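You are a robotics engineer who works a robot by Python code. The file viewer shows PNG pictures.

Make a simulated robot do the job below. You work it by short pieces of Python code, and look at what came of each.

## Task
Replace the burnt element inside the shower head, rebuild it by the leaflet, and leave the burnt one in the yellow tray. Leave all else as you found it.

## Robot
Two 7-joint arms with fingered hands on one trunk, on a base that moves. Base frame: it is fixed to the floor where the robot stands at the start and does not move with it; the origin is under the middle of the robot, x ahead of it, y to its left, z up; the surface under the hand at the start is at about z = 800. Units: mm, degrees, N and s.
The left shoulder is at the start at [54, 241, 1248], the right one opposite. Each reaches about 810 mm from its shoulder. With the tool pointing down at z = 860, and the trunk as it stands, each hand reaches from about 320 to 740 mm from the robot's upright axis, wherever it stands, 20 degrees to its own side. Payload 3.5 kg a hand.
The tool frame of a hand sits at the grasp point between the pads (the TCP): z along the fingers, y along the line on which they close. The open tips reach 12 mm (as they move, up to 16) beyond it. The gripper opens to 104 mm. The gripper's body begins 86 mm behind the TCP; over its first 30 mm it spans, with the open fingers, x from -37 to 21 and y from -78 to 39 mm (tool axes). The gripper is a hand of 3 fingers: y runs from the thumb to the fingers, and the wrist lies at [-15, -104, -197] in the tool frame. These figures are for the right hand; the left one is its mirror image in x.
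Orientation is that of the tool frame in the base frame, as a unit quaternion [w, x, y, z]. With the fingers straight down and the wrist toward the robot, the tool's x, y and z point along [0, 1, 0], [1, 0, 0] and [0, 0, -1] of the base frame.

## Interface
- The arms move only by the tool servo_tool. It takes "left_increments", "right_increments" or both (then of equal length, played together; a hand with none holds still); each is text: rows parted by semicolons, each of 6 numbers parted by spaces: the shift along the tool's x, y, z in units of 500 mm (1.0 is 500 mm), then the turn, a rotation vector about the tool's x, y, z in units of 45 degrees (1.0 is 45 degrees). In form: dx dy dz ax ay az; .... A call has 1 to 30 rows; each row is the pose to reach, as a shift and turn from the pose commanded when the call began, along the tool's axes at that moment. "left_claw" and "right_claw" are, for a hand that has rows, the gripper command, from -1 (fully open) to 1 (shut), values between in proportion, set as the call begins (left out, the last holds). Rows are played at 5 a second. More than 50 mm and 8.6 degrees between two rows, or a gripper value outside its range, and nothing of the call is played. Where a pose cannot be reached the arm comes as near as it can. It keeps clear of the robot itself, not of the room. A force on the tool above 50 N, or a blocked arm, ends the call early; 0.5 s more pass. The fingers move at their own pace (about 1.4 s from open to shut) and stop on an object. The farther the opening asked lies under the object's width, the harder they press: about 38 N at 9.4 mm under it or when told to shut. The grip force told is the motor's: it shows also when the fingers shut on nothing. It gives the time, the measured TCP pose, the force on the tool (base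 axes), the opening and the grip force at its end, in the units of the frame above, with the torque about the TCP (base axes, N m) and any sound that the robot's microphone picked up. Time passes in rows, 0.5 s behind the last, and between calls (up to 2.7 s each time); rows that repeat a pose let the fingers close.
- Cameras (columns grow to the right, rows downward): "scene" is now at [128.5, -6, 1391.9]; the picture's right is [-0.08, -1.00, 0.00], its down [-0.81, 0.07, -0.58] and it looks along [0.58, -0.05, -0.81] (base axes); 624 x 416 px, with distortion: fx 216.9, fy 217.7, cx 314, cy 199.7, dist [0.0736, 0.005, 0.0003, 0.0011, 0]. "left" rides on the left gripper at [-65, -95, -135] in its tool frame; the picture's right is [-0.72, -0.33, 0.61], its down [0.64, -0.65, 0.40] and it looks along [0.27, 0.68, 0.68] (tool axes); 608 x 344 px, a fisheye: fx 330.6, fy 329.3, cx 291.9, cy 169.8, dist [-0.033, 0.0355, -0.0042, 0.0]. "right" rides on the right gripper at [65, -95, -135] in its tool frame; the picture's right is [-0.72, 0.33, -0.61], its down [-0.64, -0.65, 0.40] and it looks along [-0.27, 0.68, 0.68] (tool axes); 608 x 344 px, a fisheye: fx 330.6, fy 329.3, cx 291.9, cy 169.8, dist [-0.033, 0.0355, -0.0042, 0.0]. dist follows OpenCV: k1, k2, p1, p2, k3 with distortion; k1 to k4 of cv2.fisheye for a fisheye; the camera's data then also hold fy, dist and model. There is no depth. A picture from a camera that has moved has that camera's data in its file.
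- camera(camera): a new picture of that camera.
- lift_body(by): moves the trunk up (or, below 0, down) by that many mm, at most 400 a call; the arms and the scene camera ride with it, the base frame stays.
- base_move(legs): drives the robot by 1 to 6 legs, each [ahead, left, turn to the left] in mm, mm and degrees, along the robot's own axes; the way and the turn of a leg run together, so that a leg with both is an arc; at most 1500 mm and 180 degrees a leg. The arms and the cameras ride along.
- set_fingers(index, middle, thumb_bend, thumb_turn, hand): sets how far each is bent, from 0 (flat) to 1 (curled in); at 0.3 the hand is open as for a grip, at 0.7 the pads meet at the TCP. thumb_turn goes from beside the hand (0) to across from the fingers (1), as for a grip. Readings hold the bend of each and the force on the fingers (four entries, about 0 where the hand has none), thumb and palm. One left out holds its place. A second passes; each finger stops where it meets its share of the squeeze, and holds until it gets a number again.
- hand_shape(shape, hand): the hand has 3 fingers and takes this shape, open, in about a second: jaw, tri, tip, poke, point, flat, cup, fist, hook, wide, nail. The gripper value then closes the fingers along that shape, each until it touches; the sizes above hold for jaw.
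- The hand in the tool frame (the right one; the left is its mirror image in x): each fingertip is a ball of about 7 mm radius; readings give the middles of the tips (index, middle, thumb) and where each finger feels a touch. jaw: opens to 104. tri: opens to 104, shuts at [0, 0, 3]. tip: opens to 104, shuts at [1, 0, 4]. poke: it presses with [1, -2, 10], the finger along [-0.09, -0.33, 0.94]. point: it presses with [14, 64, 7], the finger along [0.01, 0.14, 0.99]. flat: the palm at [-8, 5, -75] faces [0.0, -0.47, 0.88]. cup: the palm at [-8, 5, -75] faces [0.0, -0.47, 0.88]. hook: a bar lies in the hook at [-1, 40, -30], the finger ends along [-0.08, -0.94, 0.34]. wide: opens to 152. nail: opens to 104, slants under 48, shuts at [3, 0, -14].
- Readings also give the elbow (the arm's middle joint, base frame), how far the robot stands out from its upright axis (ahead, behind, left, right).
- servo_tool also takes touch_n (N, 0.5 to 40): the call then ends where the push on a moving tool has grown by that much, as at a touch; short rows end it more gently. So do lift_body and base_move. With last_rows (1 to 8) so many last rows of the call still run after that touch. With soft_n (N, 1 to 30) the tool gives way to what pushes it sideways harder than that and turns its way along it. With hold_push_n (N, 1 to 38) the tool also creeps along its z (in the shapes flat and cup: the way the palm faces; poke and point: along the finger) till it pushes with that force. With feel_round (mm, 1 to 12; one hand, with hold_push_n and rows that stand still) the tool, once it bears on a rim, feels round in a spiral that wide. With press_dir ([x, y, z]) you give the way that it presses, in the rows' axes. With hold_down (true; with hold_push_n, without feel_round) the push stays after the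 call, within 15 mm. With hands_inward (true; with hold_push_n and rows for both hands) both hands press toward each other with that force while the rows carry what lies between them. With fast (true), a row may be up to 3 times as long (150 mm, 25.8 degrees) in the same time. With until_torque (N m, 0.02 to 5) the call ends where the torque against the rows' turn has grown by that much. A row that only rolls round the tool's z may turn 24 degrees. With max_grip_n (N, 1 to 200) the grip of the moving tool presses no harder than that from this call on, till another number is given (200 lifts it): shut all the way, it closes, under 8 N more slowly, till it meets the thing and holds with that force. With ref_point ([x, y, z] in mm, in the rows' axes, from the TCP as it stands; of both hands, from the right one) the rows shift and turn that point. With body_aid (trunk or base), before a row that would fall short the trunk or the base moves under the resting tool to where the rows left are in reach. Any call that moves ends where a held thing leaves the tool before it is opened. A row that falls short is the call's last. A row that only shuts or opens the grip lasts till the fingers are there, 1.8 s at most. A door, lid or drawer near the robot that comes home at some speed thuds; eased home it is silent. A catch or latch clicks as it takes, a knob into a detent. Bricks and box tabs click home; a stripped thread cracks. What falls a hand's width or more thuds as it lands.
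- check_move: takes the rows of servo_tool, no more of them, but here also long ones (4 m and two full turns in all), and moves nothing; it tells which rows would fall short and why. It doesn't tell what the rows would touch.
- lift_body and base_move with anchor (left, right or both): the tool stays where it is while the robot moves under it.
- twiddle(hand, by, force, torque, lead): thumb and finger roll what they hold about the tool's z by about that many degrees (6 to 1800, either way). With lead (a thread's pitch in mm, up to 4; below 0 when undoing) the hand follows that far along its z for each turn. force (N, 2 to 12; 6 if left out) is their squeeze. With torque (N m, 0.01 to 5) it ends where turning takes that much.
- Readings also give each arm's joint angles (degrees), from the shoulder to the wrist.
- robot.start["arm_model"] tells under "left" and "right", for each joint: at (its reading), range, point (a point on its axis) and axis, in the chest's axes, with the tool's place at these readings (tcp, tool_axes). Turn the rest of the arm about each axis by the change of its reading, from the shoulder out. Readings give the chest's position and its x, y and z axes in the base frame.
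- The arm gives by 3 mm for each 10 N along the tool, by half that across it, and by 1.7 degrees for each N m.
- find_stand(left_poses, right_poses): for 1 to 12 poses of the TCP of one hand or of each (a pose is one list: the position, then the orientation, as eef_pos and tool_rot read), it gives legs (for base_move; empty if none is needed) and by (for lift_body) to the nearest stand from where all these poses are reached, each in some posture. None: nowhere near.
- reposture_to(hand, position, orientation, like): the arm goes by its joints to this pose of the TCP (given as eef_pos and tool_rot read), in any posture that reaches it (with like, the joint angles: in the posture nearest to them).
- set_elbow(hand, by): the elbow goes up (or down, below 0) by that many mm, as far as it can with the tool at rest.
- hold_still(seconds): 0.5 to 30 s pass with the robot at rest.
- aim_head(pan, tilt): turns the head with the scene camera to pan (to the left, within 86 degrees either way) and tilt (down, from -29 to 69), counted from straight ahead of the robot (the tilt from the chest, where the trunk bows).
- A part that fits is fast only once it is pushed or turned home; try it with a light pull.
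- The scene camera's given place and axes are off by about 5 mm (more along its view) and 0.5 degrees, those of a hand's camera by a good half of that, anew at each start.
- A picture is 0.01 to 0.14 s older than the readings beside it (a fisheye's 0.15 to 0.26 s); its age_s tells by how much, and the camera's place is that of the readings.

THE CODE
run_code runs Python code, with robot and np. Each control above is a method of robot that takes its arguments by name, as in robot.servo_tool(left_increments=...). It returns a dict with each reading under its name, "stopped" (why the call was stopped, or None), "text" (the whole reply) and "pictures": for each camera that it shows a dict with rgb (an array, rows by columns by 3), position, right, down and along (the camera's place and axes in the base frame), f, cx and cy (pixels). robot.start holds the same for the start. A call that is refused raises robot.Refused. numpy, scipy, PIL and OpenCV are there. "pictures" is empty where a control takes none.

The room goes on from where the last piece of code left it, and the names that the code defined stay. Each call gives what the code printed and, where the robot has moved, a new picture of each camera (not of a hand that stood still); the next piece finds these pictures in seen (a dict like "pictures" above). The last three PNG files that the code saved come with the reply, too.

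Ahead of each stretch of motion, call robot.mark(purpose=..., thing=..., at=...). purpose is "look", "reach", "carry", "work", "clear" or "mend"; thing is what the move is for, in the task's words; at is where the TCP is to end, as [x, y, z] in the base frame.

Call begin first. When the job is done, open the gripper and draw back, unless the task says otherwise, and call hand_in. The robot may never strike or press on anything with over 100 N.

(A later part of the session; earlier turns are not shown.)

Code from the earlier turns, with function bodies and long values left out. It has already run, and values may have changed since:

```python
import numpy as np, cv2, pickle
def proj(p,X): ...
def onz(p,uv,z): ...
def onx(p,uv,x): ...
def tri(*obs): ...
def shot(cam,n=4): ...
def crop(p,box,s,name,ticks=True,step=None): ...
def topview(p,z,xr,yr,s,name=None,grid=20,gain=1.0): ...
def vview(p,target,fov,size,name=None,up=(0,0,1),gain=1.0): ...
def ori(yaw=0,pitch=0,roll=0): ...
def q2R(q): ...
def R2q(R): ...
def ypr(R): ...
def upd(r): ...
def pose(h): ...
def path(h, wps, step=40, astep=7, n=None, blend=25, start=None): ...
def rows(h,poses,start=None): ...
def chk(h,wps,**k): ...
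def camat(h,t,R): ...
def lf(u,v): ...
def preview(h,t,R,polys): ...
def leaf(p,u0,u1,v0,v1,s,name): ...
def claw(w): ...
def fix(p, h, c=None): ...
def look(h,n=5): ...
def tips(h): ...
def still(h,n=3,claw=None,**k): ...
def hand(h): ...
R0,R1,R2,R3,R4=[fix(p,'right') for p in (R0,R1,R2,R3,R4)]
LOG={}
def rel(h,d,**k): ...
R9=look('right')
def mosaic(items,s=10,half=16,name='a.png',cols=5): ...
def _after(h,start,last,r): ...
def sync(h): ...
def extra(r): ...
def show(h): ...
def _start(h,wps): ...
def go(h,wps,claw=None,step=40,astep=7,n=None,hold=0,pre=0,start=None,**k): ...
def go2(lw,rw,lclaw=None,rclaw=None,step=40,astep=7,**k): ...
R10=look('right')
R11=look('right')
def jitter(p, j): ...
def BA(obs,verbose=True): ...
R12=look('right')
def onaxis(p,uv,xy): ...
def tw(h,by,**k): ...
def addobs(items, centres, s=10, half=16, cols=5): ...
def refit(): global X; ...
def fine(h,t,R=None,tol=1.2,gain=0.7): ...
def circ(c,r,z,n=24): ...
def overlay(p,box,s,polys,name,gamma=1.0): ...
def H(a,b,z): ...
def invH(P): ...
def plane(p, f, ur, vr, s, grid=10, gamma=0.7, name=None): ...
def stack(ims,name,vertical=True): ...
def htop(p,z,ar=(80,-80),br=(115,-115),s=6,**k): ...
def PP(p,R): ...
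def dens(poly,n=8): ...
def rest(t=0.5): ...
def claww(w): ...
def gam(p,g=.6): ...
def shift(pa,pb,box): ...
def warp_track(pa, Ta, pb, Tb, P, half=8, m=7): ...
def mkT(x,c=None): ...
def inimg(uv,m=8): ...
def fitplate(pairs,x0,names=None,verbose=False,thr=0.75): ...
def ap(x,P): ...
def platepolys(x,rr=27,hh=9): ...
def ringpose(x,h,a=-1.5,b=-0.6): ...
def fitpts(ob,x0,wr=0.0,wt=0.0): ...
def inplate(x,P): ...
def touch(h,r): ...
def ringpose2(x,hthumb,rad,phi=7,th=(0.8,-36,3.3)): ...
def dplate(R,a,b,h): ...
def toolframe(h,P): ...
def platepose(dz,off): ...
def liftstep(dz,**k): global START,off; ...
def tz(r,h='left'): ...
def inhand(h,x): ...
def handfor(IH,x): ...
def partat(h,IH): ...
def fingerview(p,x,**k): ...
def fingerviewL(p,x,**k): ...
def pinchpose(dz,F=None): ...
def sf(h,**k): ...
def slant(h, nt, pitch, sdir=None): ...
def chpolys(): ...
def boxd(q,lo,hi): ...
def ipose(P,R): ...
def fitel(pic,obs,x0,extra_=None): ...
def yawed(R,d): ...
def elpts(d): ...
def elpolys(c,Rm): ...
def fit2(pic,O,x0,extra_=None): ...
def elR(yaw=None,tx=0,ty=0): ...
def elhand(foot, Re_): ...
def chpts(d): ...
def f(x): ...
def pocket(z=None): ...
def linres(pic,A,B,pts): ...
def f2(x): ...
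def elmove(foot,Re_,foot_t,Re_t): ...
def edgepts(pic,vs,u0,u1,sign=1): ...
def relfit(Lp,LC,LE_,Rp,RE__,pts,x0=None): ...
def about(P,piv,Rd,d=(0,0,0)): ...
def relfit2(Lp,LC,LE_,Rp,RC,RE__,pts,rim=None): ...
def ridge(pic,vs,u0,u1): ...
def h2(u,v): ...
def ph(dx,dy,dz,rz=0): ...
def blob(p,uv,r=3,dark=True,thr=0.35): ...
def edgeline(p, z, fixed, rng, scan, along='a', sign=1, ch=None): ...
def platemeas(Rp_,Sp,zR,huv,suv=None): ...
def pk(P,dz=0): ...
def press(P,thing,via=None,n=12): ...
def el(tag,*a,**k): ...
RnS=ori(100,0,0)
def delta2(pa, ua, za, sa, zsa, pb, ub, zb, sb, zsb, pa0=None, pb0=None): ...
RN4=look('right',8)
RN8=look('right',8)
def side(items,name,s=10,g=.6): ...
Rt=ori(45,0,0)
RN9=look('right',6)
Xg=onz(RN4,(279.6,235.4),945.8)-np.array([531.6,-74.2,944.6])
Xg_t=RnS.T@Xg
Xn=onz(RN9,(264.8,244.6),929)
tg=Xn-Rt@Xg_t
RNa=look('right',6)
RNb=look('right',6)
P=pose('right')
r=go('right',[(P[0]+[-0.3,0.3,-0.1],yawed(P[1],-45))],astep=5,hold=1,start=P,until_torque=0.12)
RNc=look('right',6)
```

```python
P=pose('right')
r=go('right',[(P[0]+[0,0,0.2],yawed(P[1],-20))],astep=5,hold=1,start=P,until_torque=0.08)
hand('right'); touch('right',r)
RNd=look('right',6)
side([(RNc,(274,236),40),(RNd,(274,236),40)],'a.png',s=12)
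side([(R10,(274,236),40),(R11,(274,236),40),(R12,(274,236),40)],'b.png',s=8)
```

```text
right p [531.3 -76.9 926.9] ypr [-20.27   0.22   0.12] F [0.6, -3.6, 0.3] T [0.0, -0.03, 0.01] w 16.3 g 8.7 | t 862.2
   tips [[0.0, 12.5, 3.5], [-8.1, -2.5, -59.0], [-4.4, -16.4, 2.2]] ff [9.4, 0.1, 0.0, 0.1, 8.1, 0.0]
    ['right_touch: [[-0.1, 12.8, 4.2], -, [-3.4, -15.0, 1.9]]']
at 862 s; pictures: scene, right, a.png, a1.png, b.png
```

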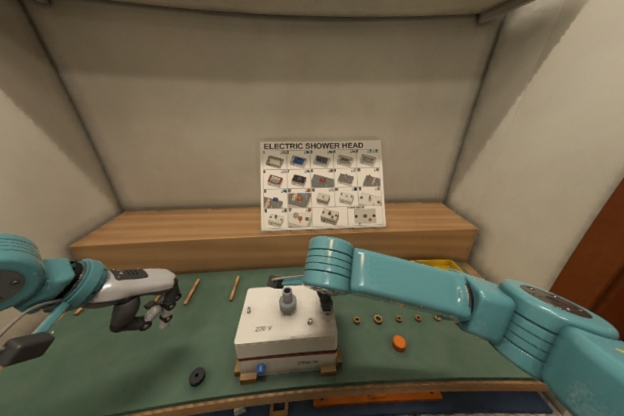

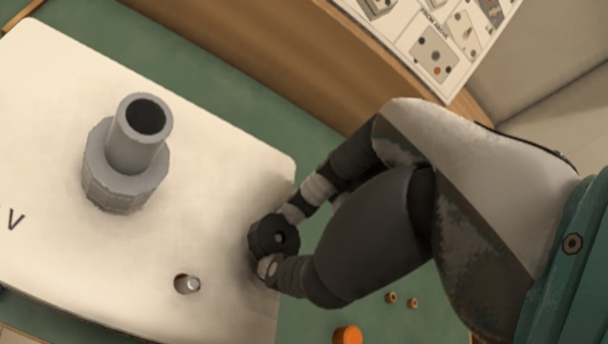

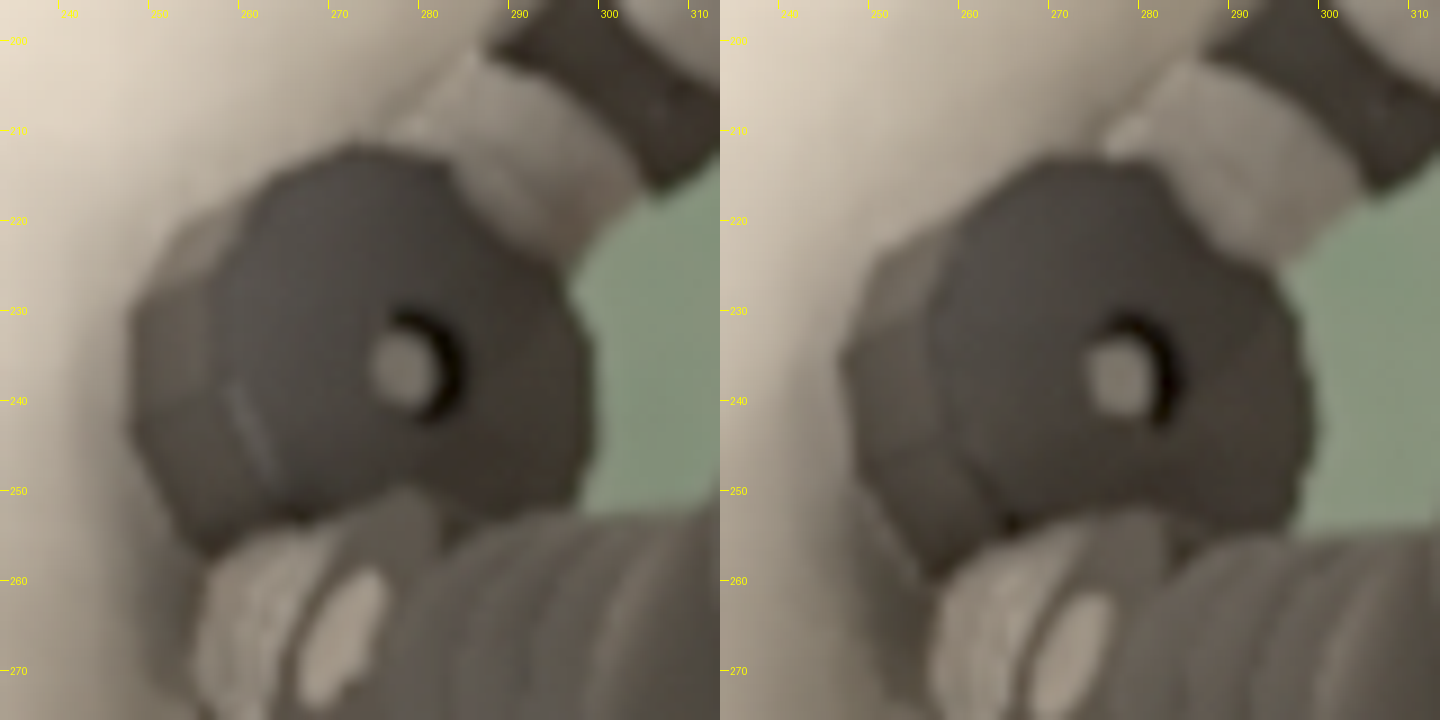

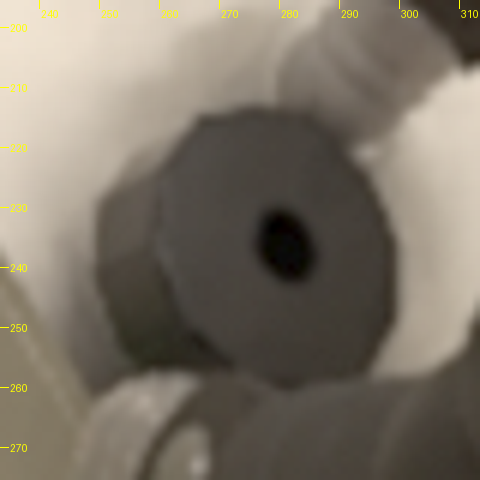

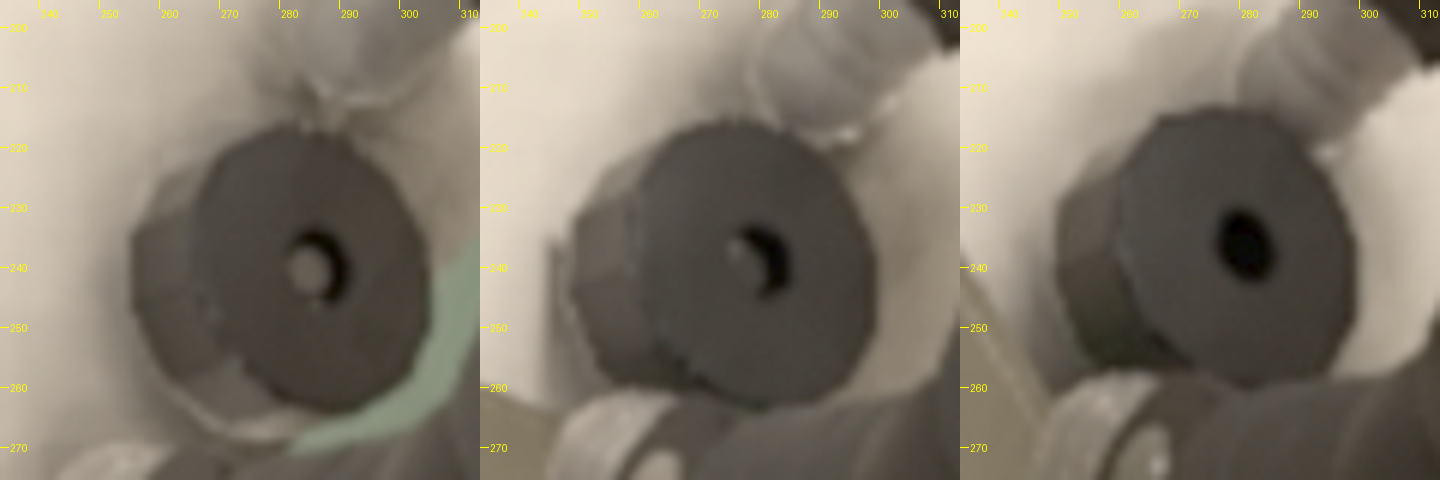

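```python
from scipy.optimize import least_squares
def nutfit(p,c_uv,ztop=929,th=8,ang=(100,260),name=None,R0=13.0):
    # fit silhouette of a 12-sided prism (top at ztop, thickness th) over image directions ang (deg, image frame)
    g=p['rgb'].astype(np.float32).mean(2)
    C=onz(p,c_uv,ztop); cm=proj(p,C-[0,0,th/2]); pts=[]
    for a in np.radians(np.arange(ang[0],ang[1],3.)):
        rr=np.arange(12,40,0.1); u=(cm[0]+rr*np.cos(a)).astype(np.float32); v=(cm[1]+rr*np.sin(a)).astype(np.float32)
        s=cv2.remap(g,u[None],v[None],cv2.INTER_CUBIC)[0]; d=np.gradient(cv2.GaussianBlur(s[None],(0,0),4)[0]); i=np.argmax(d); pts.append((u[i],v[i]))
    pts=np.array(pts,float)
    def poly(x):
        t=x[2]+np.radians(np.arange(12)*30.); ring=np.c_[x[0]+x[3]*np.cos(t),x[1]+x[3]*np.sin(t)]
        V=np.r_[np.c_[ring,np.full(12,ztop)],np.c_[ring,np.full(12,ztop-x[4])]]
        uv=proj(p,V).astype(np.float32); return cv2.convexHull(uv)
    def res(x):
        h=poly(x); return np.r_[[cv2.pointPolygonTest(h,(float(a),float(b)),True) for a,b in pts],0.3*(x[0]-C[0]),0.3*(x[1]-C[1]),0.3*(x[3]-R0),0.3*(x[4]-th)]
    best=[]
    for t0 in range(0,30,5):
        s=least_squares(res,[C[0],C[1],np.radians(t0),R0,th],diff_step=None,x_scale=[1,1,.1,1,1],loss='soft_l1',f_scale=0.3,jac=lambda x:np.array([(res(x+e)-res(x-e))/(2*e.sum()) for e in np.diag([.05,.05,.005,.05,.05])]).T)
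        best.append((s.cost,s.x))
    best.sort(key=lambda t:t[0]); x=best[0][1]
    print(name,'angle %.1f'%(np.degrees(x[2])%30),'c',x[:2],'R %.2f th %.2f'%(x[3],x[4]),'cost',[round(b[0],2) for b in best],[round(np.degrees(b[1][2])%30) for b in best])
    return x
nutfit(RN9,(264.8,244.6),ang=(120,400),name='RN9')
nutfit(RNa,(279.6,233.2),ang=(130,270),name='RNa')
nutfit(RNb,(278.5,234),ang=(140,270),name='RNb')
nutfit(RNc,(279.6,236.3),ang=(140,270),name='RNc')
nutfit(RNd,(279.3,237),ang=(140,270),name='RNd')
nutfit(RN8,(217,330.9),ang=(170,320),name='RN8')
nutfit(R9,(240.2,247.6),ang=(60,340),name='R9 orig')
nutfit(R3,(147.6,304.9),ang=(100,340),name='R3 orig')
```

```text
RN9 angle 14.9 c [529.01 -75.22] R 13.83 th 10.21 cost [np.float64(2.57), np.float64(2.57), np.float64(2.57), np.float64(2.57), np.float64(2.57), np.float64(5.76)] [15, 15, 15, 15, 15, 30]
RNa angle 13.3 c [530.48 -75.23] R 13.17 th 12.18 cost [np.float64(5.48), np.float64(5.48), np.float64(5.48), np.float64(5.49), np.float64(5.49), np.float64(5.52)] [13, 13, 13, 12, 12, 11]
RNb angle 15.4 c [530.1  -76.55] R 13.37 th 11.67 cost [np.float64(4.46), np.float64(4.46), np.float64(4.46), np.float64(4.46), np.float64(5.51), np.float64(5.51)] [15, 15, 15, 15, 4, 4]
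RNc angle 13.5 c [531.27 -74.82] R 13.97 th 9.19 cost [np.float64(0.75), np.float64(0.75), np.float64(0.75), np.float64(0.75), np.float64(0.75), np.float64(0.75)] [14, 14, 14, 14, 14, 14]
RNd angle 1.1 c [529.71 -76.2 ] R 13.40 th 10.78 cost [np.float64(1.16), np.float64(1.16), np.float64(1.16), np.float64(1.16), np.float64(1.16), np.float64(1.16)] [1, 1, 1, 1, 1, 1]
RN8 angle 16.7 c [530.35 -75.59] R 13.79 th 10.61 cost [np.float64(1.65), np.float64(1.65), np.float64(1.65), np.float64(1.65), np.float64(1.65), np.float64(1.65)] [17, 17, 17, 17, 17, 17]
R9 orig angle 29.3 c [529.96 -77.08] R 13.86 th 11.01 cost [np.float64(5.72), np.float64(5.72), np.float64(5.72), np.float64(5.72), np.float64(5.72), np.float64(5.72)] [29, 29, 29, 29, 29, 29]
R3 orig angle 28.1 c [529.04 -75.41] R 14.04 th 10.64 cost [np.float64(1.22), np.float64(1.22), np.float64(1.22), np.float64(1.22), np.float64(1.22), np.float64(1.22)] [28, 28, 28, 28, 28, 28]
at 862 s; pictures: none, as the robot has not moved
```

```python
def roll_rows(total,per):
    n=int(np.ceil(abs(total)/per)); return n
def turn(h,c,yaw,astep,claw_=None,hold=0,pre=0,**k):
    # turn about the vertical to yaw, TCP to c
    P=pose(h); y0=ypr(P[1])[0]; n=int(np.ceil(abs(yaw-y0)/astep))
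    d=P[1].T@(np.array(c,float)-P[0])
    if np.linalg.norm(d)<1e-6: d=np.zeros(3)
    rws=['0 0 0 0 0 0']*pre+['%.5f %.5f %.5f 0 0 %.5f'%(*(d*(i/n)/500),(y0-yaw)*(i/n)/45) for i in range(1,n+1)]
    rws+=[rws[-1]]*hold
    a={h+'_increments':'; '.join(rws)}
    if claw_ is not None: a[h+'_claw']=claw_
    r=upd(robot.servo_tool(**a,**k)); sync(h); show(h); extra(r); return r
P=pose('right')
r=turn('right',P[0],95,23,claw_=claw(38),pre=2,hold=2)
hand('right')
RNe=look('right',6)
crop(gam(RNe,.6),(200,170,340,310),6,'a.png',step=10)
```

```text
right p [531.2 -75.6 927.4] ypr [95.27  0.58  0.09] F [-0.2, 0.3, 0.5] T [-0.01, -0.03, 0.01] w 36.8 g 0.1 | t 865.8
   tips [[-0.2, 25.4, 4.4], [-8.0, -3.2, -48.1], [0.1, -27.2, 2.6]] ff [0.0, 0.0, 0.0, 0.0, 0.0, 0.0]
at 866 s; pictures: scene, right, a.png
```

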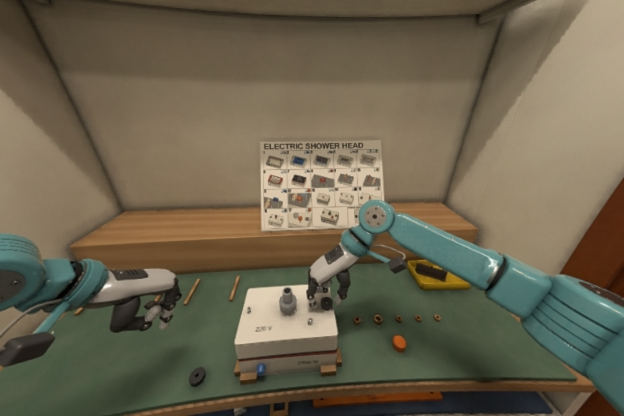

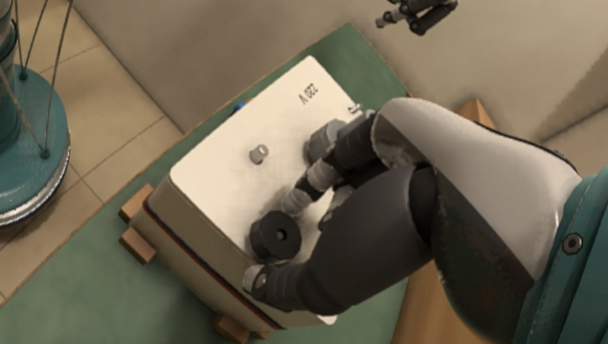

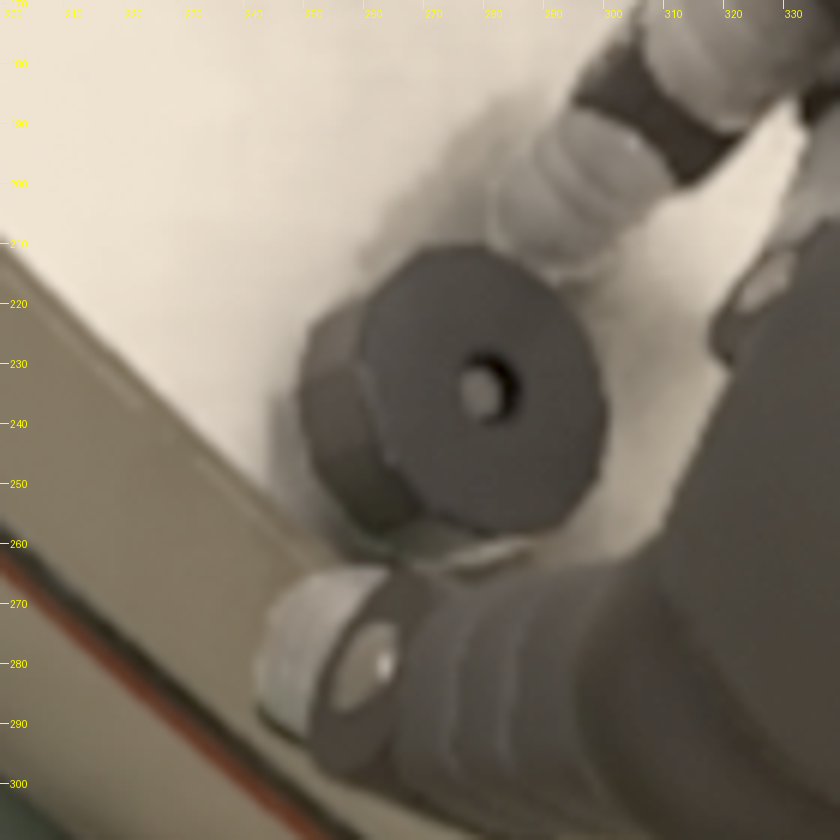

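```python
nutfit(RNe,(281.3,234.2),ang=(110,280),name='RNe')
r=still('right',3,claw=1,max_grip_n=7); hand('right'); touch('right',r)
RNf=look('right',4); nutfit(RNf,(281.3,234.2),ang=(140,270),name='RNf')
P=pose('right')
r=turn('right',P[0]+[0,-0.5,-0.3],-20,12,until_torque=0.09)
hand('right'); touch('right',r)
RNg=look('right',6)
side([(RNf,(274,236),40),(RNg,(274,236),40)],'a.png',s=12)
```

```text
RNe angle 29.9 c [531.54 -75.96] R 15.31 th 11.50 cost [np.float64(23.88), np.float64(23.88), np.float64(23.88), np.float64(23.88), np.float64(23.88), np.float64(23.88)] [30, 30, 30, 30, 30, 30]
right p [531.4 -75.6 927.1] ypr [95.27  0.58  0.09] F [0.2, 0.4, -0.1] T [0.0, -0.02, -0.03] w 19.0 g 5.0 | t 867.3
   tips [[-0.2, 17.8, 3.9], [-8.7, -3.3, -52.9], [0.5, -17.2, 2.3]] ff [4.6, 0.0, 0.0, 0.0, 4.4, 0.1]
    ['right_touch: [[0.4, 14.0, 4.1], -, [1.1, -12.6, 3.0]]']
RNf angle 3.2 c [529.82 -74.49] R 12.90 th 12.73 cost [np.float64(3.38), np.float64(3.38), np.float64(3.38), np.float64(3.38), np.float64(3.38), np.float64(3.38)] [3, 3, 3, 3, 3, 3]
right p [531.7 -78.1 927.9] ypr [-20.21   0.49   0.5 ] F [-2.6, -2.6, 0.8] T [0.0, 0.03, 0.07] w 15.0 g 7.2 | t 870.3
   tips [[1.1, 12.8, 4.1], [-8.2, -1.9, -58.5], [-3.5, -16.9, 3.4]] ff [4.6, 0.0, 0.1, 0.0, 7.9, 0.1]
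    ['right_touch: [[0.6, 11.9, 2.6], -, [-3.1, -14.7, 3.3]]']
at 870 s; pictures: scene, right, a1.png, a.png
```

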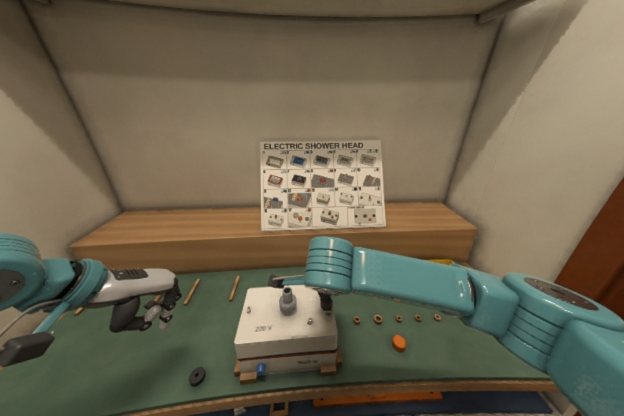

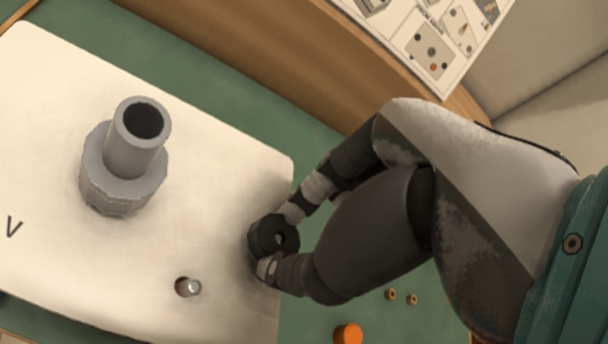

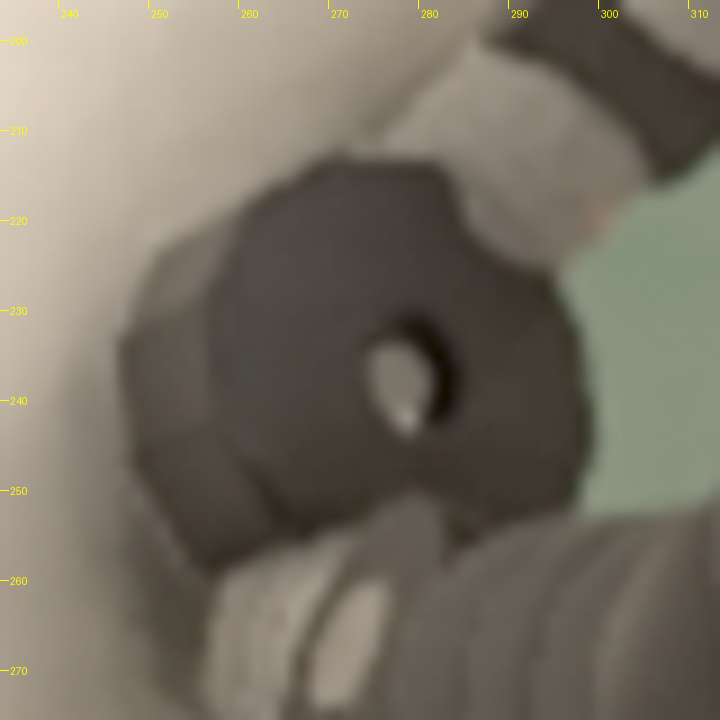

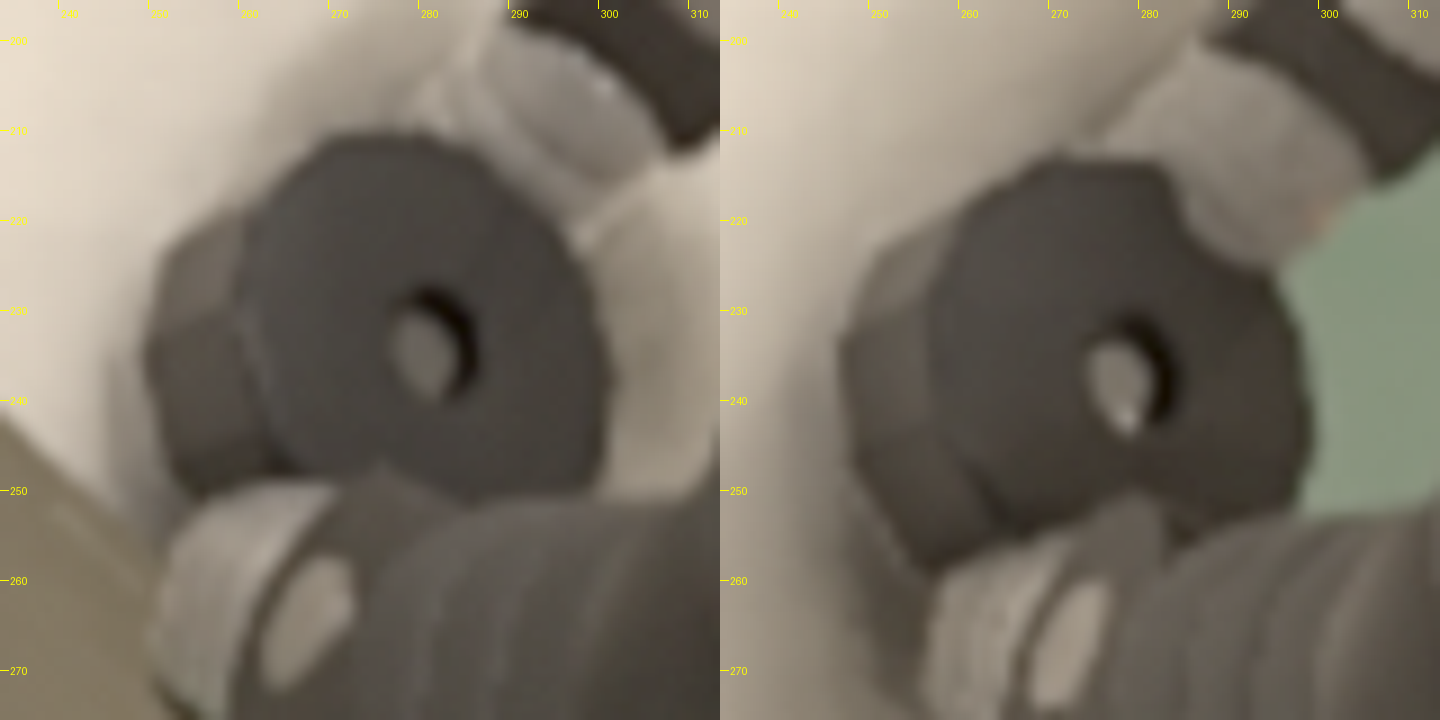

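```python
nutfit(RNg,(279,237),ang=(140,270),name='RNg')
P=pose('right')
r=turn('right',P[0]+[0,0.5,0],-34,14,max_grip_n=9,claw_=1)
hand('right'); touch('right',r)
RNh=look('right',6); nutfit(RNh,(279,237),ang=(140,270),name='RNh')
side([(RNg,(274,236),40),(RNh,(274,236),40)],'a.png',s=12)
```

```text
RNg angle 28.7 c [528.54 -75.87] R 13.28 th 9.93 cost [np.float64(0.86), np.float64(0.86), np.float64(0.86), np.float64(0.86), np.float64(0.86), np.float64(0.86)] [29, 29, 29, 29, 29, 29]
right p [531.5 -78.1 927.5] ypr [-33.8    0.22   0.4 ] F [-3.2, -5.2, 0.9] T [0.03, 0.02, 0.04] w 13.2 g 8.9 | t 871.2
   tips [[-0.3, 12.8, 4.2], [-8.2, -1.9, -58.5], [-5.6, -14.9, 1.9]] ff [7.6, 0.0, 0.0, 0.0, 10.7, 0.1]
    ['right_touch: [[0.2, 11.9, 3.8], -, [-4.7, -14.0, 2.0]]']
RNh angle 14.3 c [530.58 -75.45] R 13.41 th 10.13 cost [np.float64(2.53), np.float64(2.53), np.float64(2.53), np.float64(2.53), np.float64(2.53), np.float64(2.54)] [14, 14, 14, 14, 14, 14]
at 871 s; pictures: scene, right, a1.png, a.png
```

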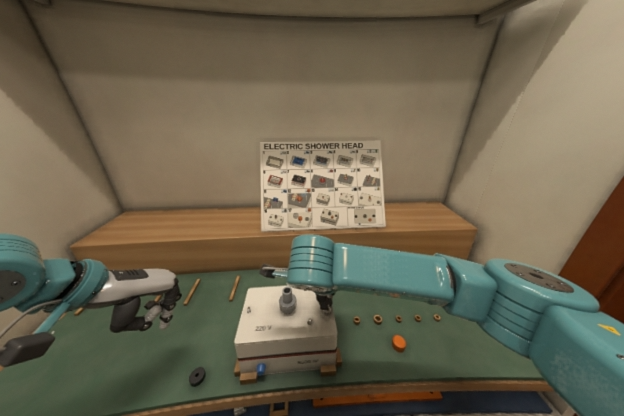

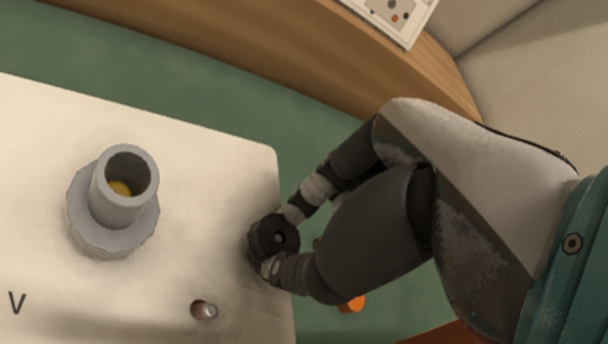

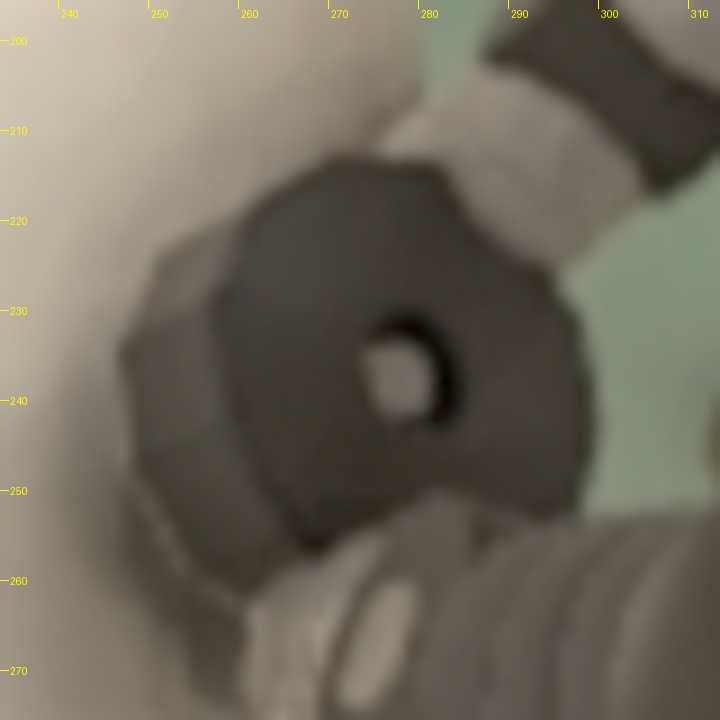

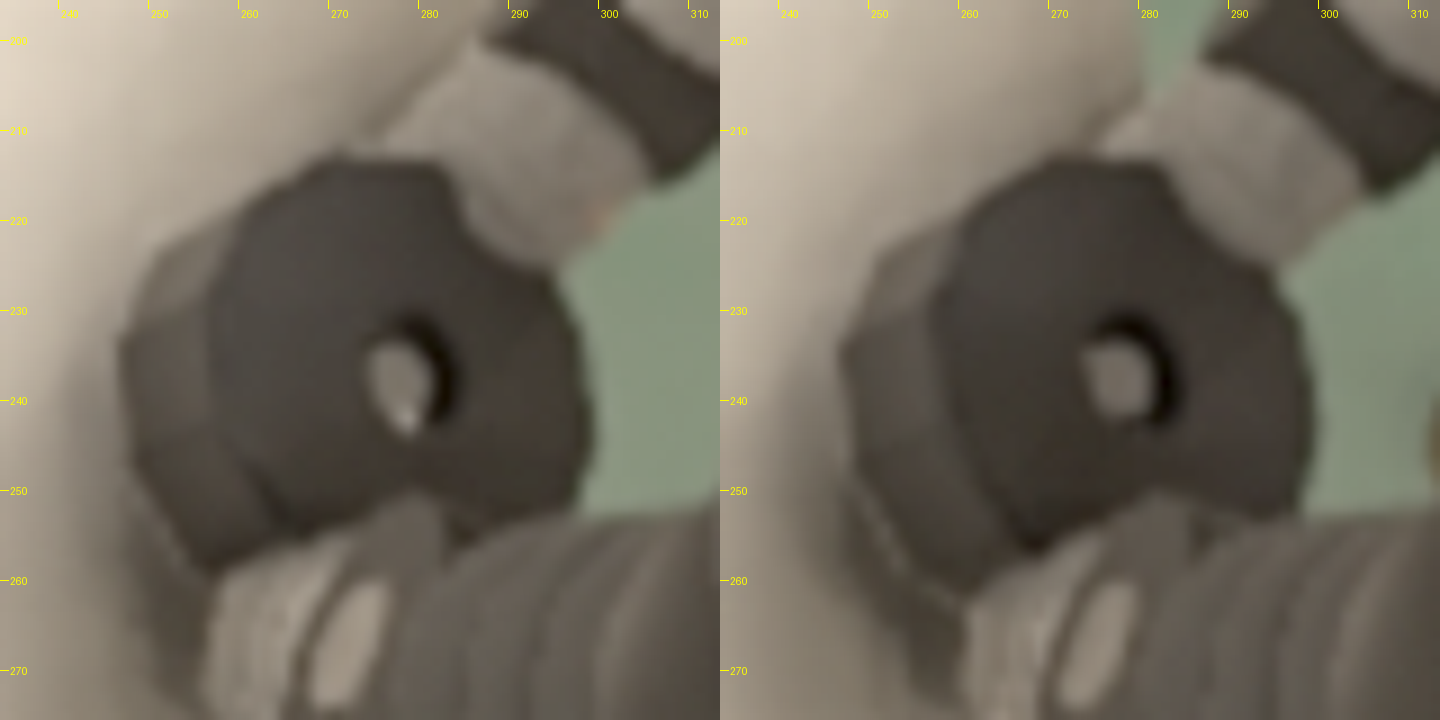

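```python
Ts=[];Fs=[]
for i in range(6):
    r=rest(0.5); Ts.append(r['right_ft_torque']); Fs.append(r['right_contact_force'])
print(np.array(Ts),np.mean(Ts,0),np.mean(Fs,0)); hand('right'); touch('right',r)
RNi=look('right',6); nutfit(RNi,(279,237),ang=(140,270),name='RNi')
print([k for k in LOG.keys()])
side([(R10,(284,238),14),(RNe,(281,234),14),(RNi,(279,237),14)],'a.png',s=8)
```

```text
[[-0.04 -0.05  0.01]
 [ 0.02  0.02  0.09]
 [-0.02 -0.03 -0.02]
 [-0.27 -0.05  0.  ]
 [-0.02 -0.03  0.05]
 [-0.14 -0.02  0.05]] [-0.08 -0.03  0.03] [-3.65 -4.8   2.2 ]
   tips [[-0.3, 12.8, 4.2], [-8.2, -1.9, -58.5], [-4.8, -16.1, 2.6]] ff [0.0, 0.1, 0.1, 0.1, 0.0, 0.0]
    []
RNi angle 12.7 c [531.14 -76.09] R 13.30 th 10.91 cost [np.float64(1.11), np.float64(1.11), np.float64(1.11), np.float64(1.11), np.float64(1.11), np.float64(1.11)] [13, 13, 13, 13, 13, 13]
['knob_grip', 'knob_tips', 'knob_put', 'nutR_start', 'nutR_off', 'nutR_put', 'nutL_start', 'nutL_off', 'nutL_put', 'cover_grip', 'cover_tips', 'cover_12', 'cover_put', 'cover_open', 'plate_grip', 'plate_tips', 'plate_put', 'plate_open', 'plate_up', 'burnt_grip']
at 875 s; pictures: scene, a1.png, a.png
```

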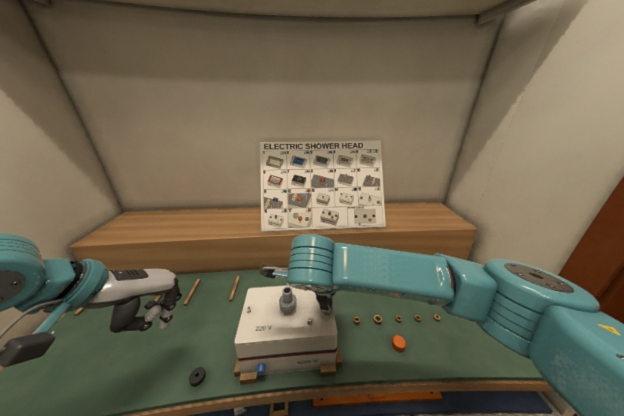

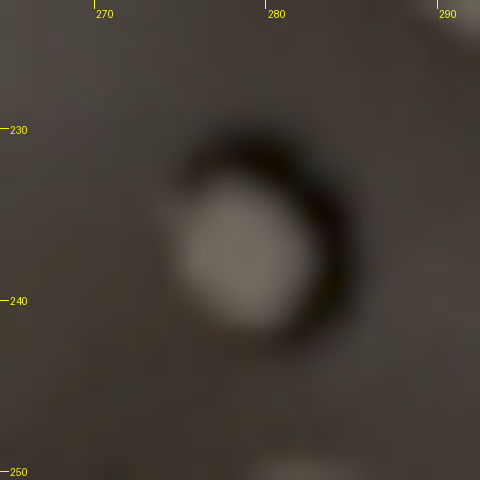

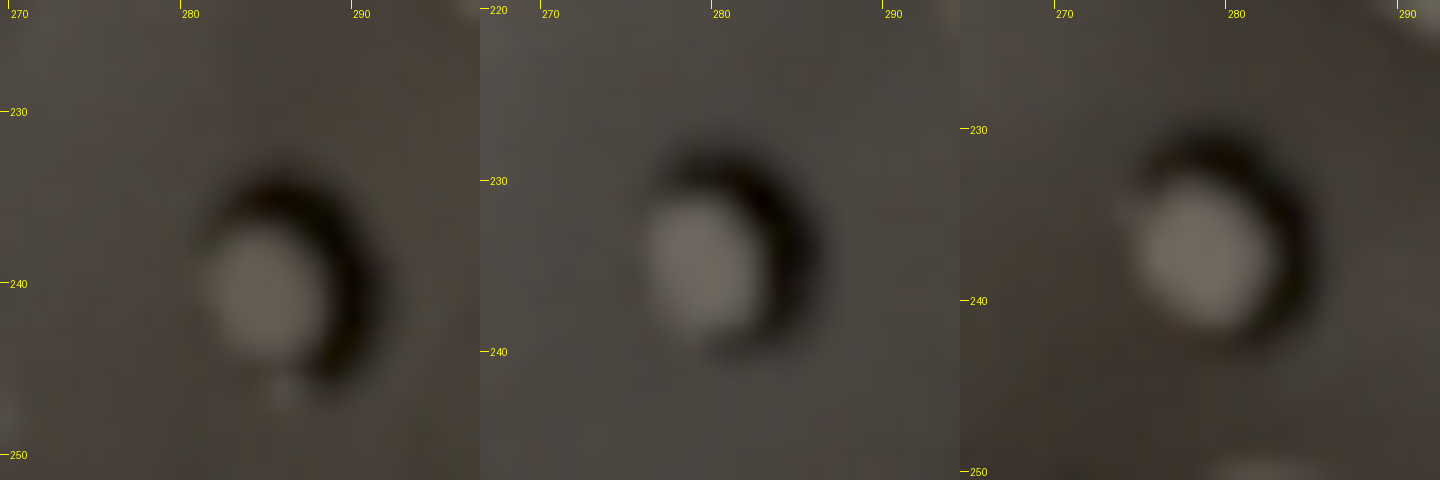

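```python
P=pose('right')
r=go('right',[(P[0]+[-0.7,-0.8,3.5],P[1])],step=1.8,hold=3,start=P)
print(r['right_mean force']); hand('right'); touch('right',r)
RNj=look('right',6); nutfit(RNj,(277,238),ang=(140,270),name='RNj')
side([(RNi,(274,236),40),(RNj,(274,236),40)],'a.png',s=12)
```

```text
right p [531.2 -78.5 928.4] ypr [-33.8    0.22   0.66] F [-1.7, -2.7, -2.4] T [0.01, 0.01, 0.01] w 13.4 g 8.7 | t 876.0
[-1.6, -2.27, -2.96]
   tips [[-0.3, 12.8, 4.2], [-8.2, -1.9, -58.5], [-4.4, -15.4, 3.5]] ff [8.1, 0.0, 0.0, 0.1, 9.2, 0.1]
    ['right_touch: [[0.1, 11.7, 3.7], -, [-2.7, -14.3, 3.3]]']
RNj angle 13.5 c [531.95 -76.28] R 13.95 th 9.72 cost [np.float64(7.33), np.float64(7.33), np.float64(7.33), np.float64(7.33), np.float64(7.33), np.float64(7.33)] [14, 14, 14, 14, 14, 14]
at 876 s; pictures: scene, a1.png, a.png
```

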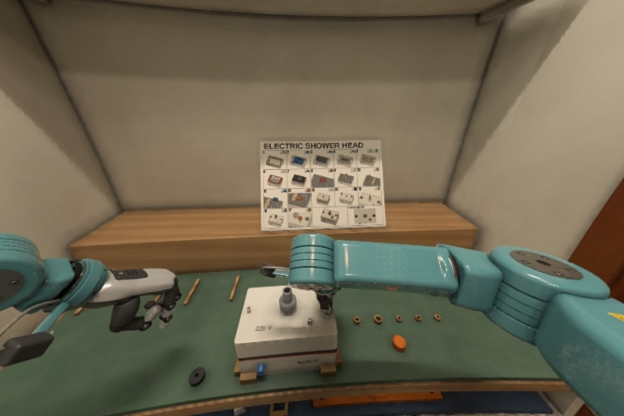

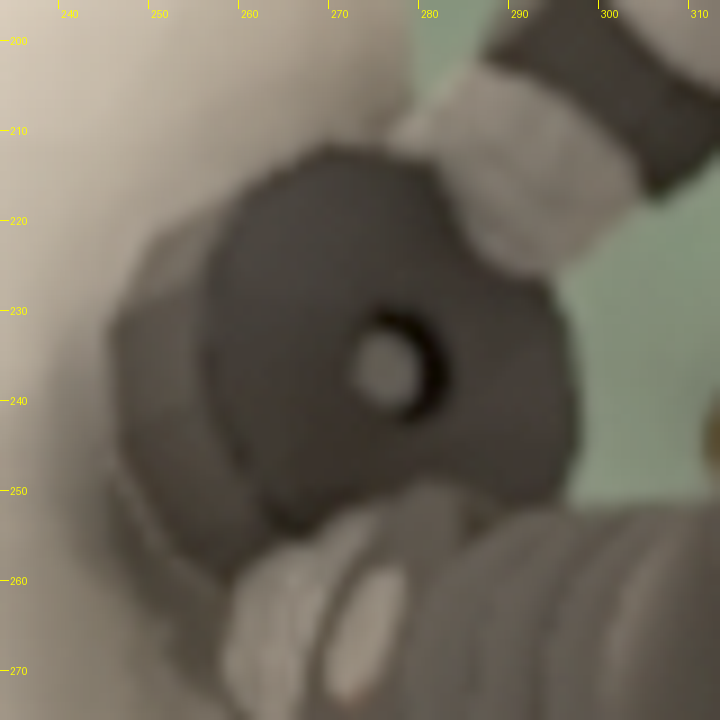

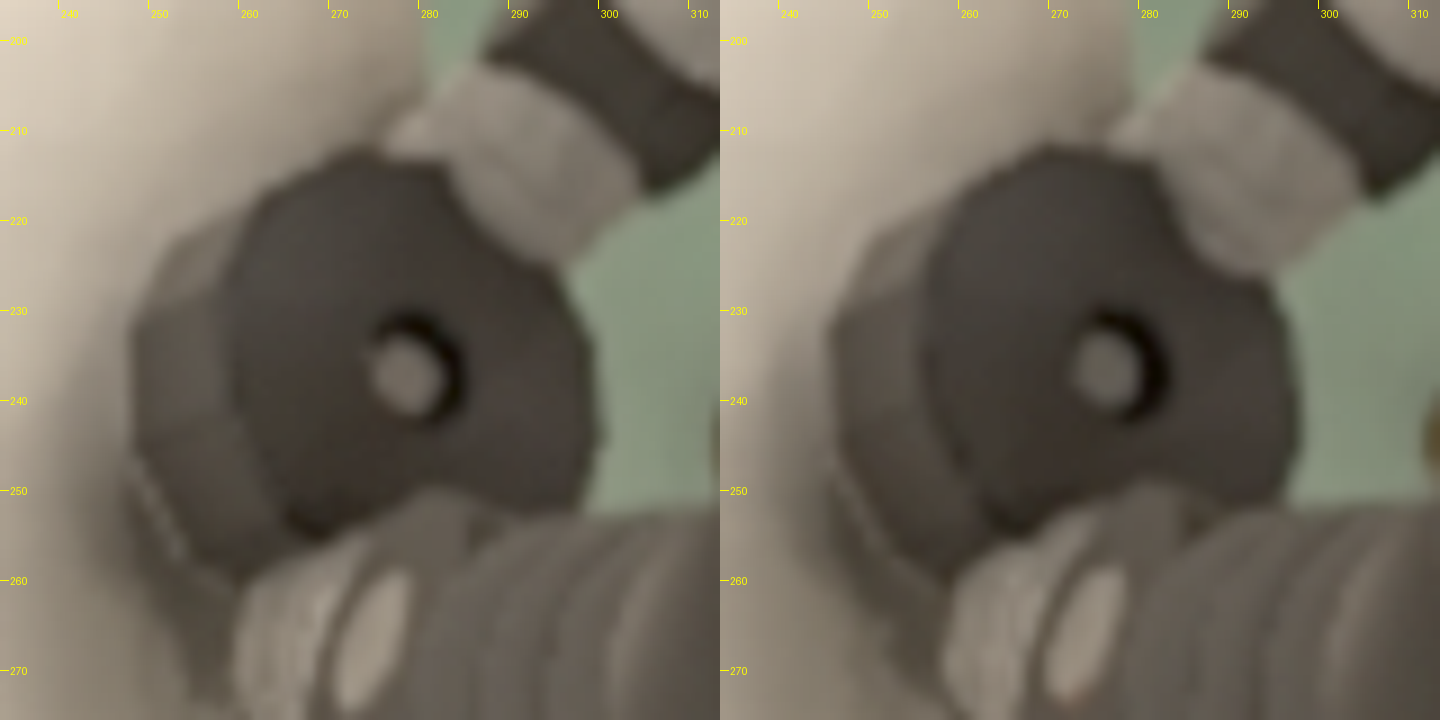

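```python
from scipy.ndimage import gaussian_filter
def depthfit(p,c_uv,name,ztop=929):
    g=(p['rgb'].astype(float).mean(2)/255)**2.2
    u0,v0=int(round(c_uv[0])),int(round(c_uv[1])); n=9; a=g[v0-n:v0+n+1,u0-n:u0+n+1]
    ss=4; U,V=np.meshgrid((np.arange((2*n+1)*ss)+.5)/ss-.5+u0-n,(np.arange((2*n+1)*ss)+.5)/ss-.5+v0-n)
    C=onz(p,c_uv,ztop); c0=proj(p,C); J=np.c_[proj(p,C+[1,0,0])-c0,proj(p,C+[0,1,0])-c0]; Ji=np.linalg.inv(J); dz=proj(p,C+[0,0,-1])-c0
    def model(x,rh=3.2,rs=2.5):
        d=np.stack([U-x[0],V-x[1]],-1); r1=np.linalg.norm(d@Ji.T,axis=-1); r2=np.linalg.norm((d-dz*x[2])@Ji.T,axis=-1)
        hole=1/(1+np.exp((r1-rh)/.05)); tip=hole/(1+np.exp((r2-rs)/.05))
        f=lambda m:gaussian_filter(m,0.75*ss).reshape(2*n+1,ss,2*n+1,ss).mean((1,3)).ravel()
        top=f(1-hole); uu=f(U-u0); vv=f(V-v0)
        A=np.c_[top,top*uu,top*vv,f(tip),f(hole-tip)]; k=np.linalg.lstsq(A,a.ravel(),rcond=None)[0]
        return (A@k-a.ravel())/k[0]
    s=least_squares(model,[c_uv[0],c_uv[1],1.2],diff_step=1e-4,x_scale=[1,1,1])
    print(name,'hole',s.x[:2],'depth %.2f'%s.x[2],'rms %.3f'%np.sqrt(2*s.cost/a.size)); return s.x
for nm,p,c in (('R9 orig',R9,(240.2,247.6)),('R10 orig',R10,(286,240)),('R11',R11,(280,239)),('RN9',RN9,(264.8,244.6)),('RNa',RNa,(279.6,233.2)),('RNb',RNb,(278.8,234)),('RNc',RNc,(279.6,236.3)),('RNd',RNd,(279.3,237)),('RNe',RNe,(281.3,234.2)),('RNf',RNf,(281.3,234)),('RNg',RNg,(279,237)),('RNh',RNh,(279,237)),('RNi',RNi,(280,237)),('RNj',RNj,(278,236.5))):
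    depthfit(p,c,nm)
```

```text
R9 orig hole [241.26 246.87] depth 3.25 rms 0.136
R10 orig hole [287.23 239.82] depth 3.09 rms 0.280
R11 hole [280.92 238.31] depth 4.14 rms 0.208
RN9 hole [265.83 243.86] depth 2.96 rms 0.164
RNa hole [280.79 232.68] depth 2.98 rms 0.173
RNb hole [279.92 234.  ] depth 2.58 rms 0.174
RNc hole [280.47 235.46] depth 2.96 rms 0.445
RNd hole [280.04 236.69] depth 2.63 rms 0.634
RNe hole [281.8  233.89] depth 3.16 rms 0.234
RNf hole [282.55 234.07] depth 2.58 rms 0.177
RNg hole [280.1 237.6] depth 2.82 rms 0.972
RNh hole [280.1  236.65] depth 2.81 rms 0.648
RNi hole [280.86 236.32] depth 3.05 rms 0.584
RNj hole [278.73 235.59] depth 3.02 rms 0.445
at 876 s; pictures: none, as the robot has not moved
```

```python
robot.mark(purpose='clear',thing='right thumb nut',at=[525,-85,955])
P=pose('right')
r=go('right',[(P[0]+[0,1.5,-1],P[1])],claw=claw(42),hold=2,start=P)
hand('right')
RNk=look('right',4)
P=pose('right')
r=go('right',[(P[0]+[0,0,24],P[1])],step=12,start=P)
RNl=look('right',4)
r=upd(robot.hand_shape(shape='tip',hand='left')); hand('left')
nutfit(RNk,(279,237),ang=(110,280),name='RNk')
side([(RNk,(274,236),40),(RNl,proj(RNl,[530,-75.5,926]),40)],'a.png',s=12)
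```

```text
right p [530.1 -78.2 928.4] ypr [-33.79  -0.04   0.41] F [0.2, -0.6, 0.3] T [0.0, -0.01, 0.0] w 38.1 g 0.0 | t 877.1
   tips [[-0.3, 26.9, 3.6], [-7.2, -2.8, -53.4], [-1.6, -29.0, 3.6]] ff [0.0, 0.0, 0.0, 0.0, 0.1, 0.1]
right p [531.8 -75.3 953.3] ypr [-33.79  -0.09   0.31] F [-0.2, 0.6, 0.6] T [-0.02, -0.02, -0.02] w 42.4 g 0.0 | t 878.3
   tips [[-0.8, 58.5, 2.5], [8.8, -4.2, -47.1], [-0.1, -56.6, 2.8]] ff [0.0, 0.0, 0.0, 0.0, 0.1, 0.0]
RNk angle 14.1 c [531.73 -75.45] R 13.53 th 10.24 cost [np.float64(7.69), np.float64(7.69), np.float64(7.69), np.float64(7.69), np.float64(7.69), np.float64(7.69)] [14, 14, 14, 14, 14, 14]
at 879 s; pictures: scene, right, left, a1.png, a.png
```

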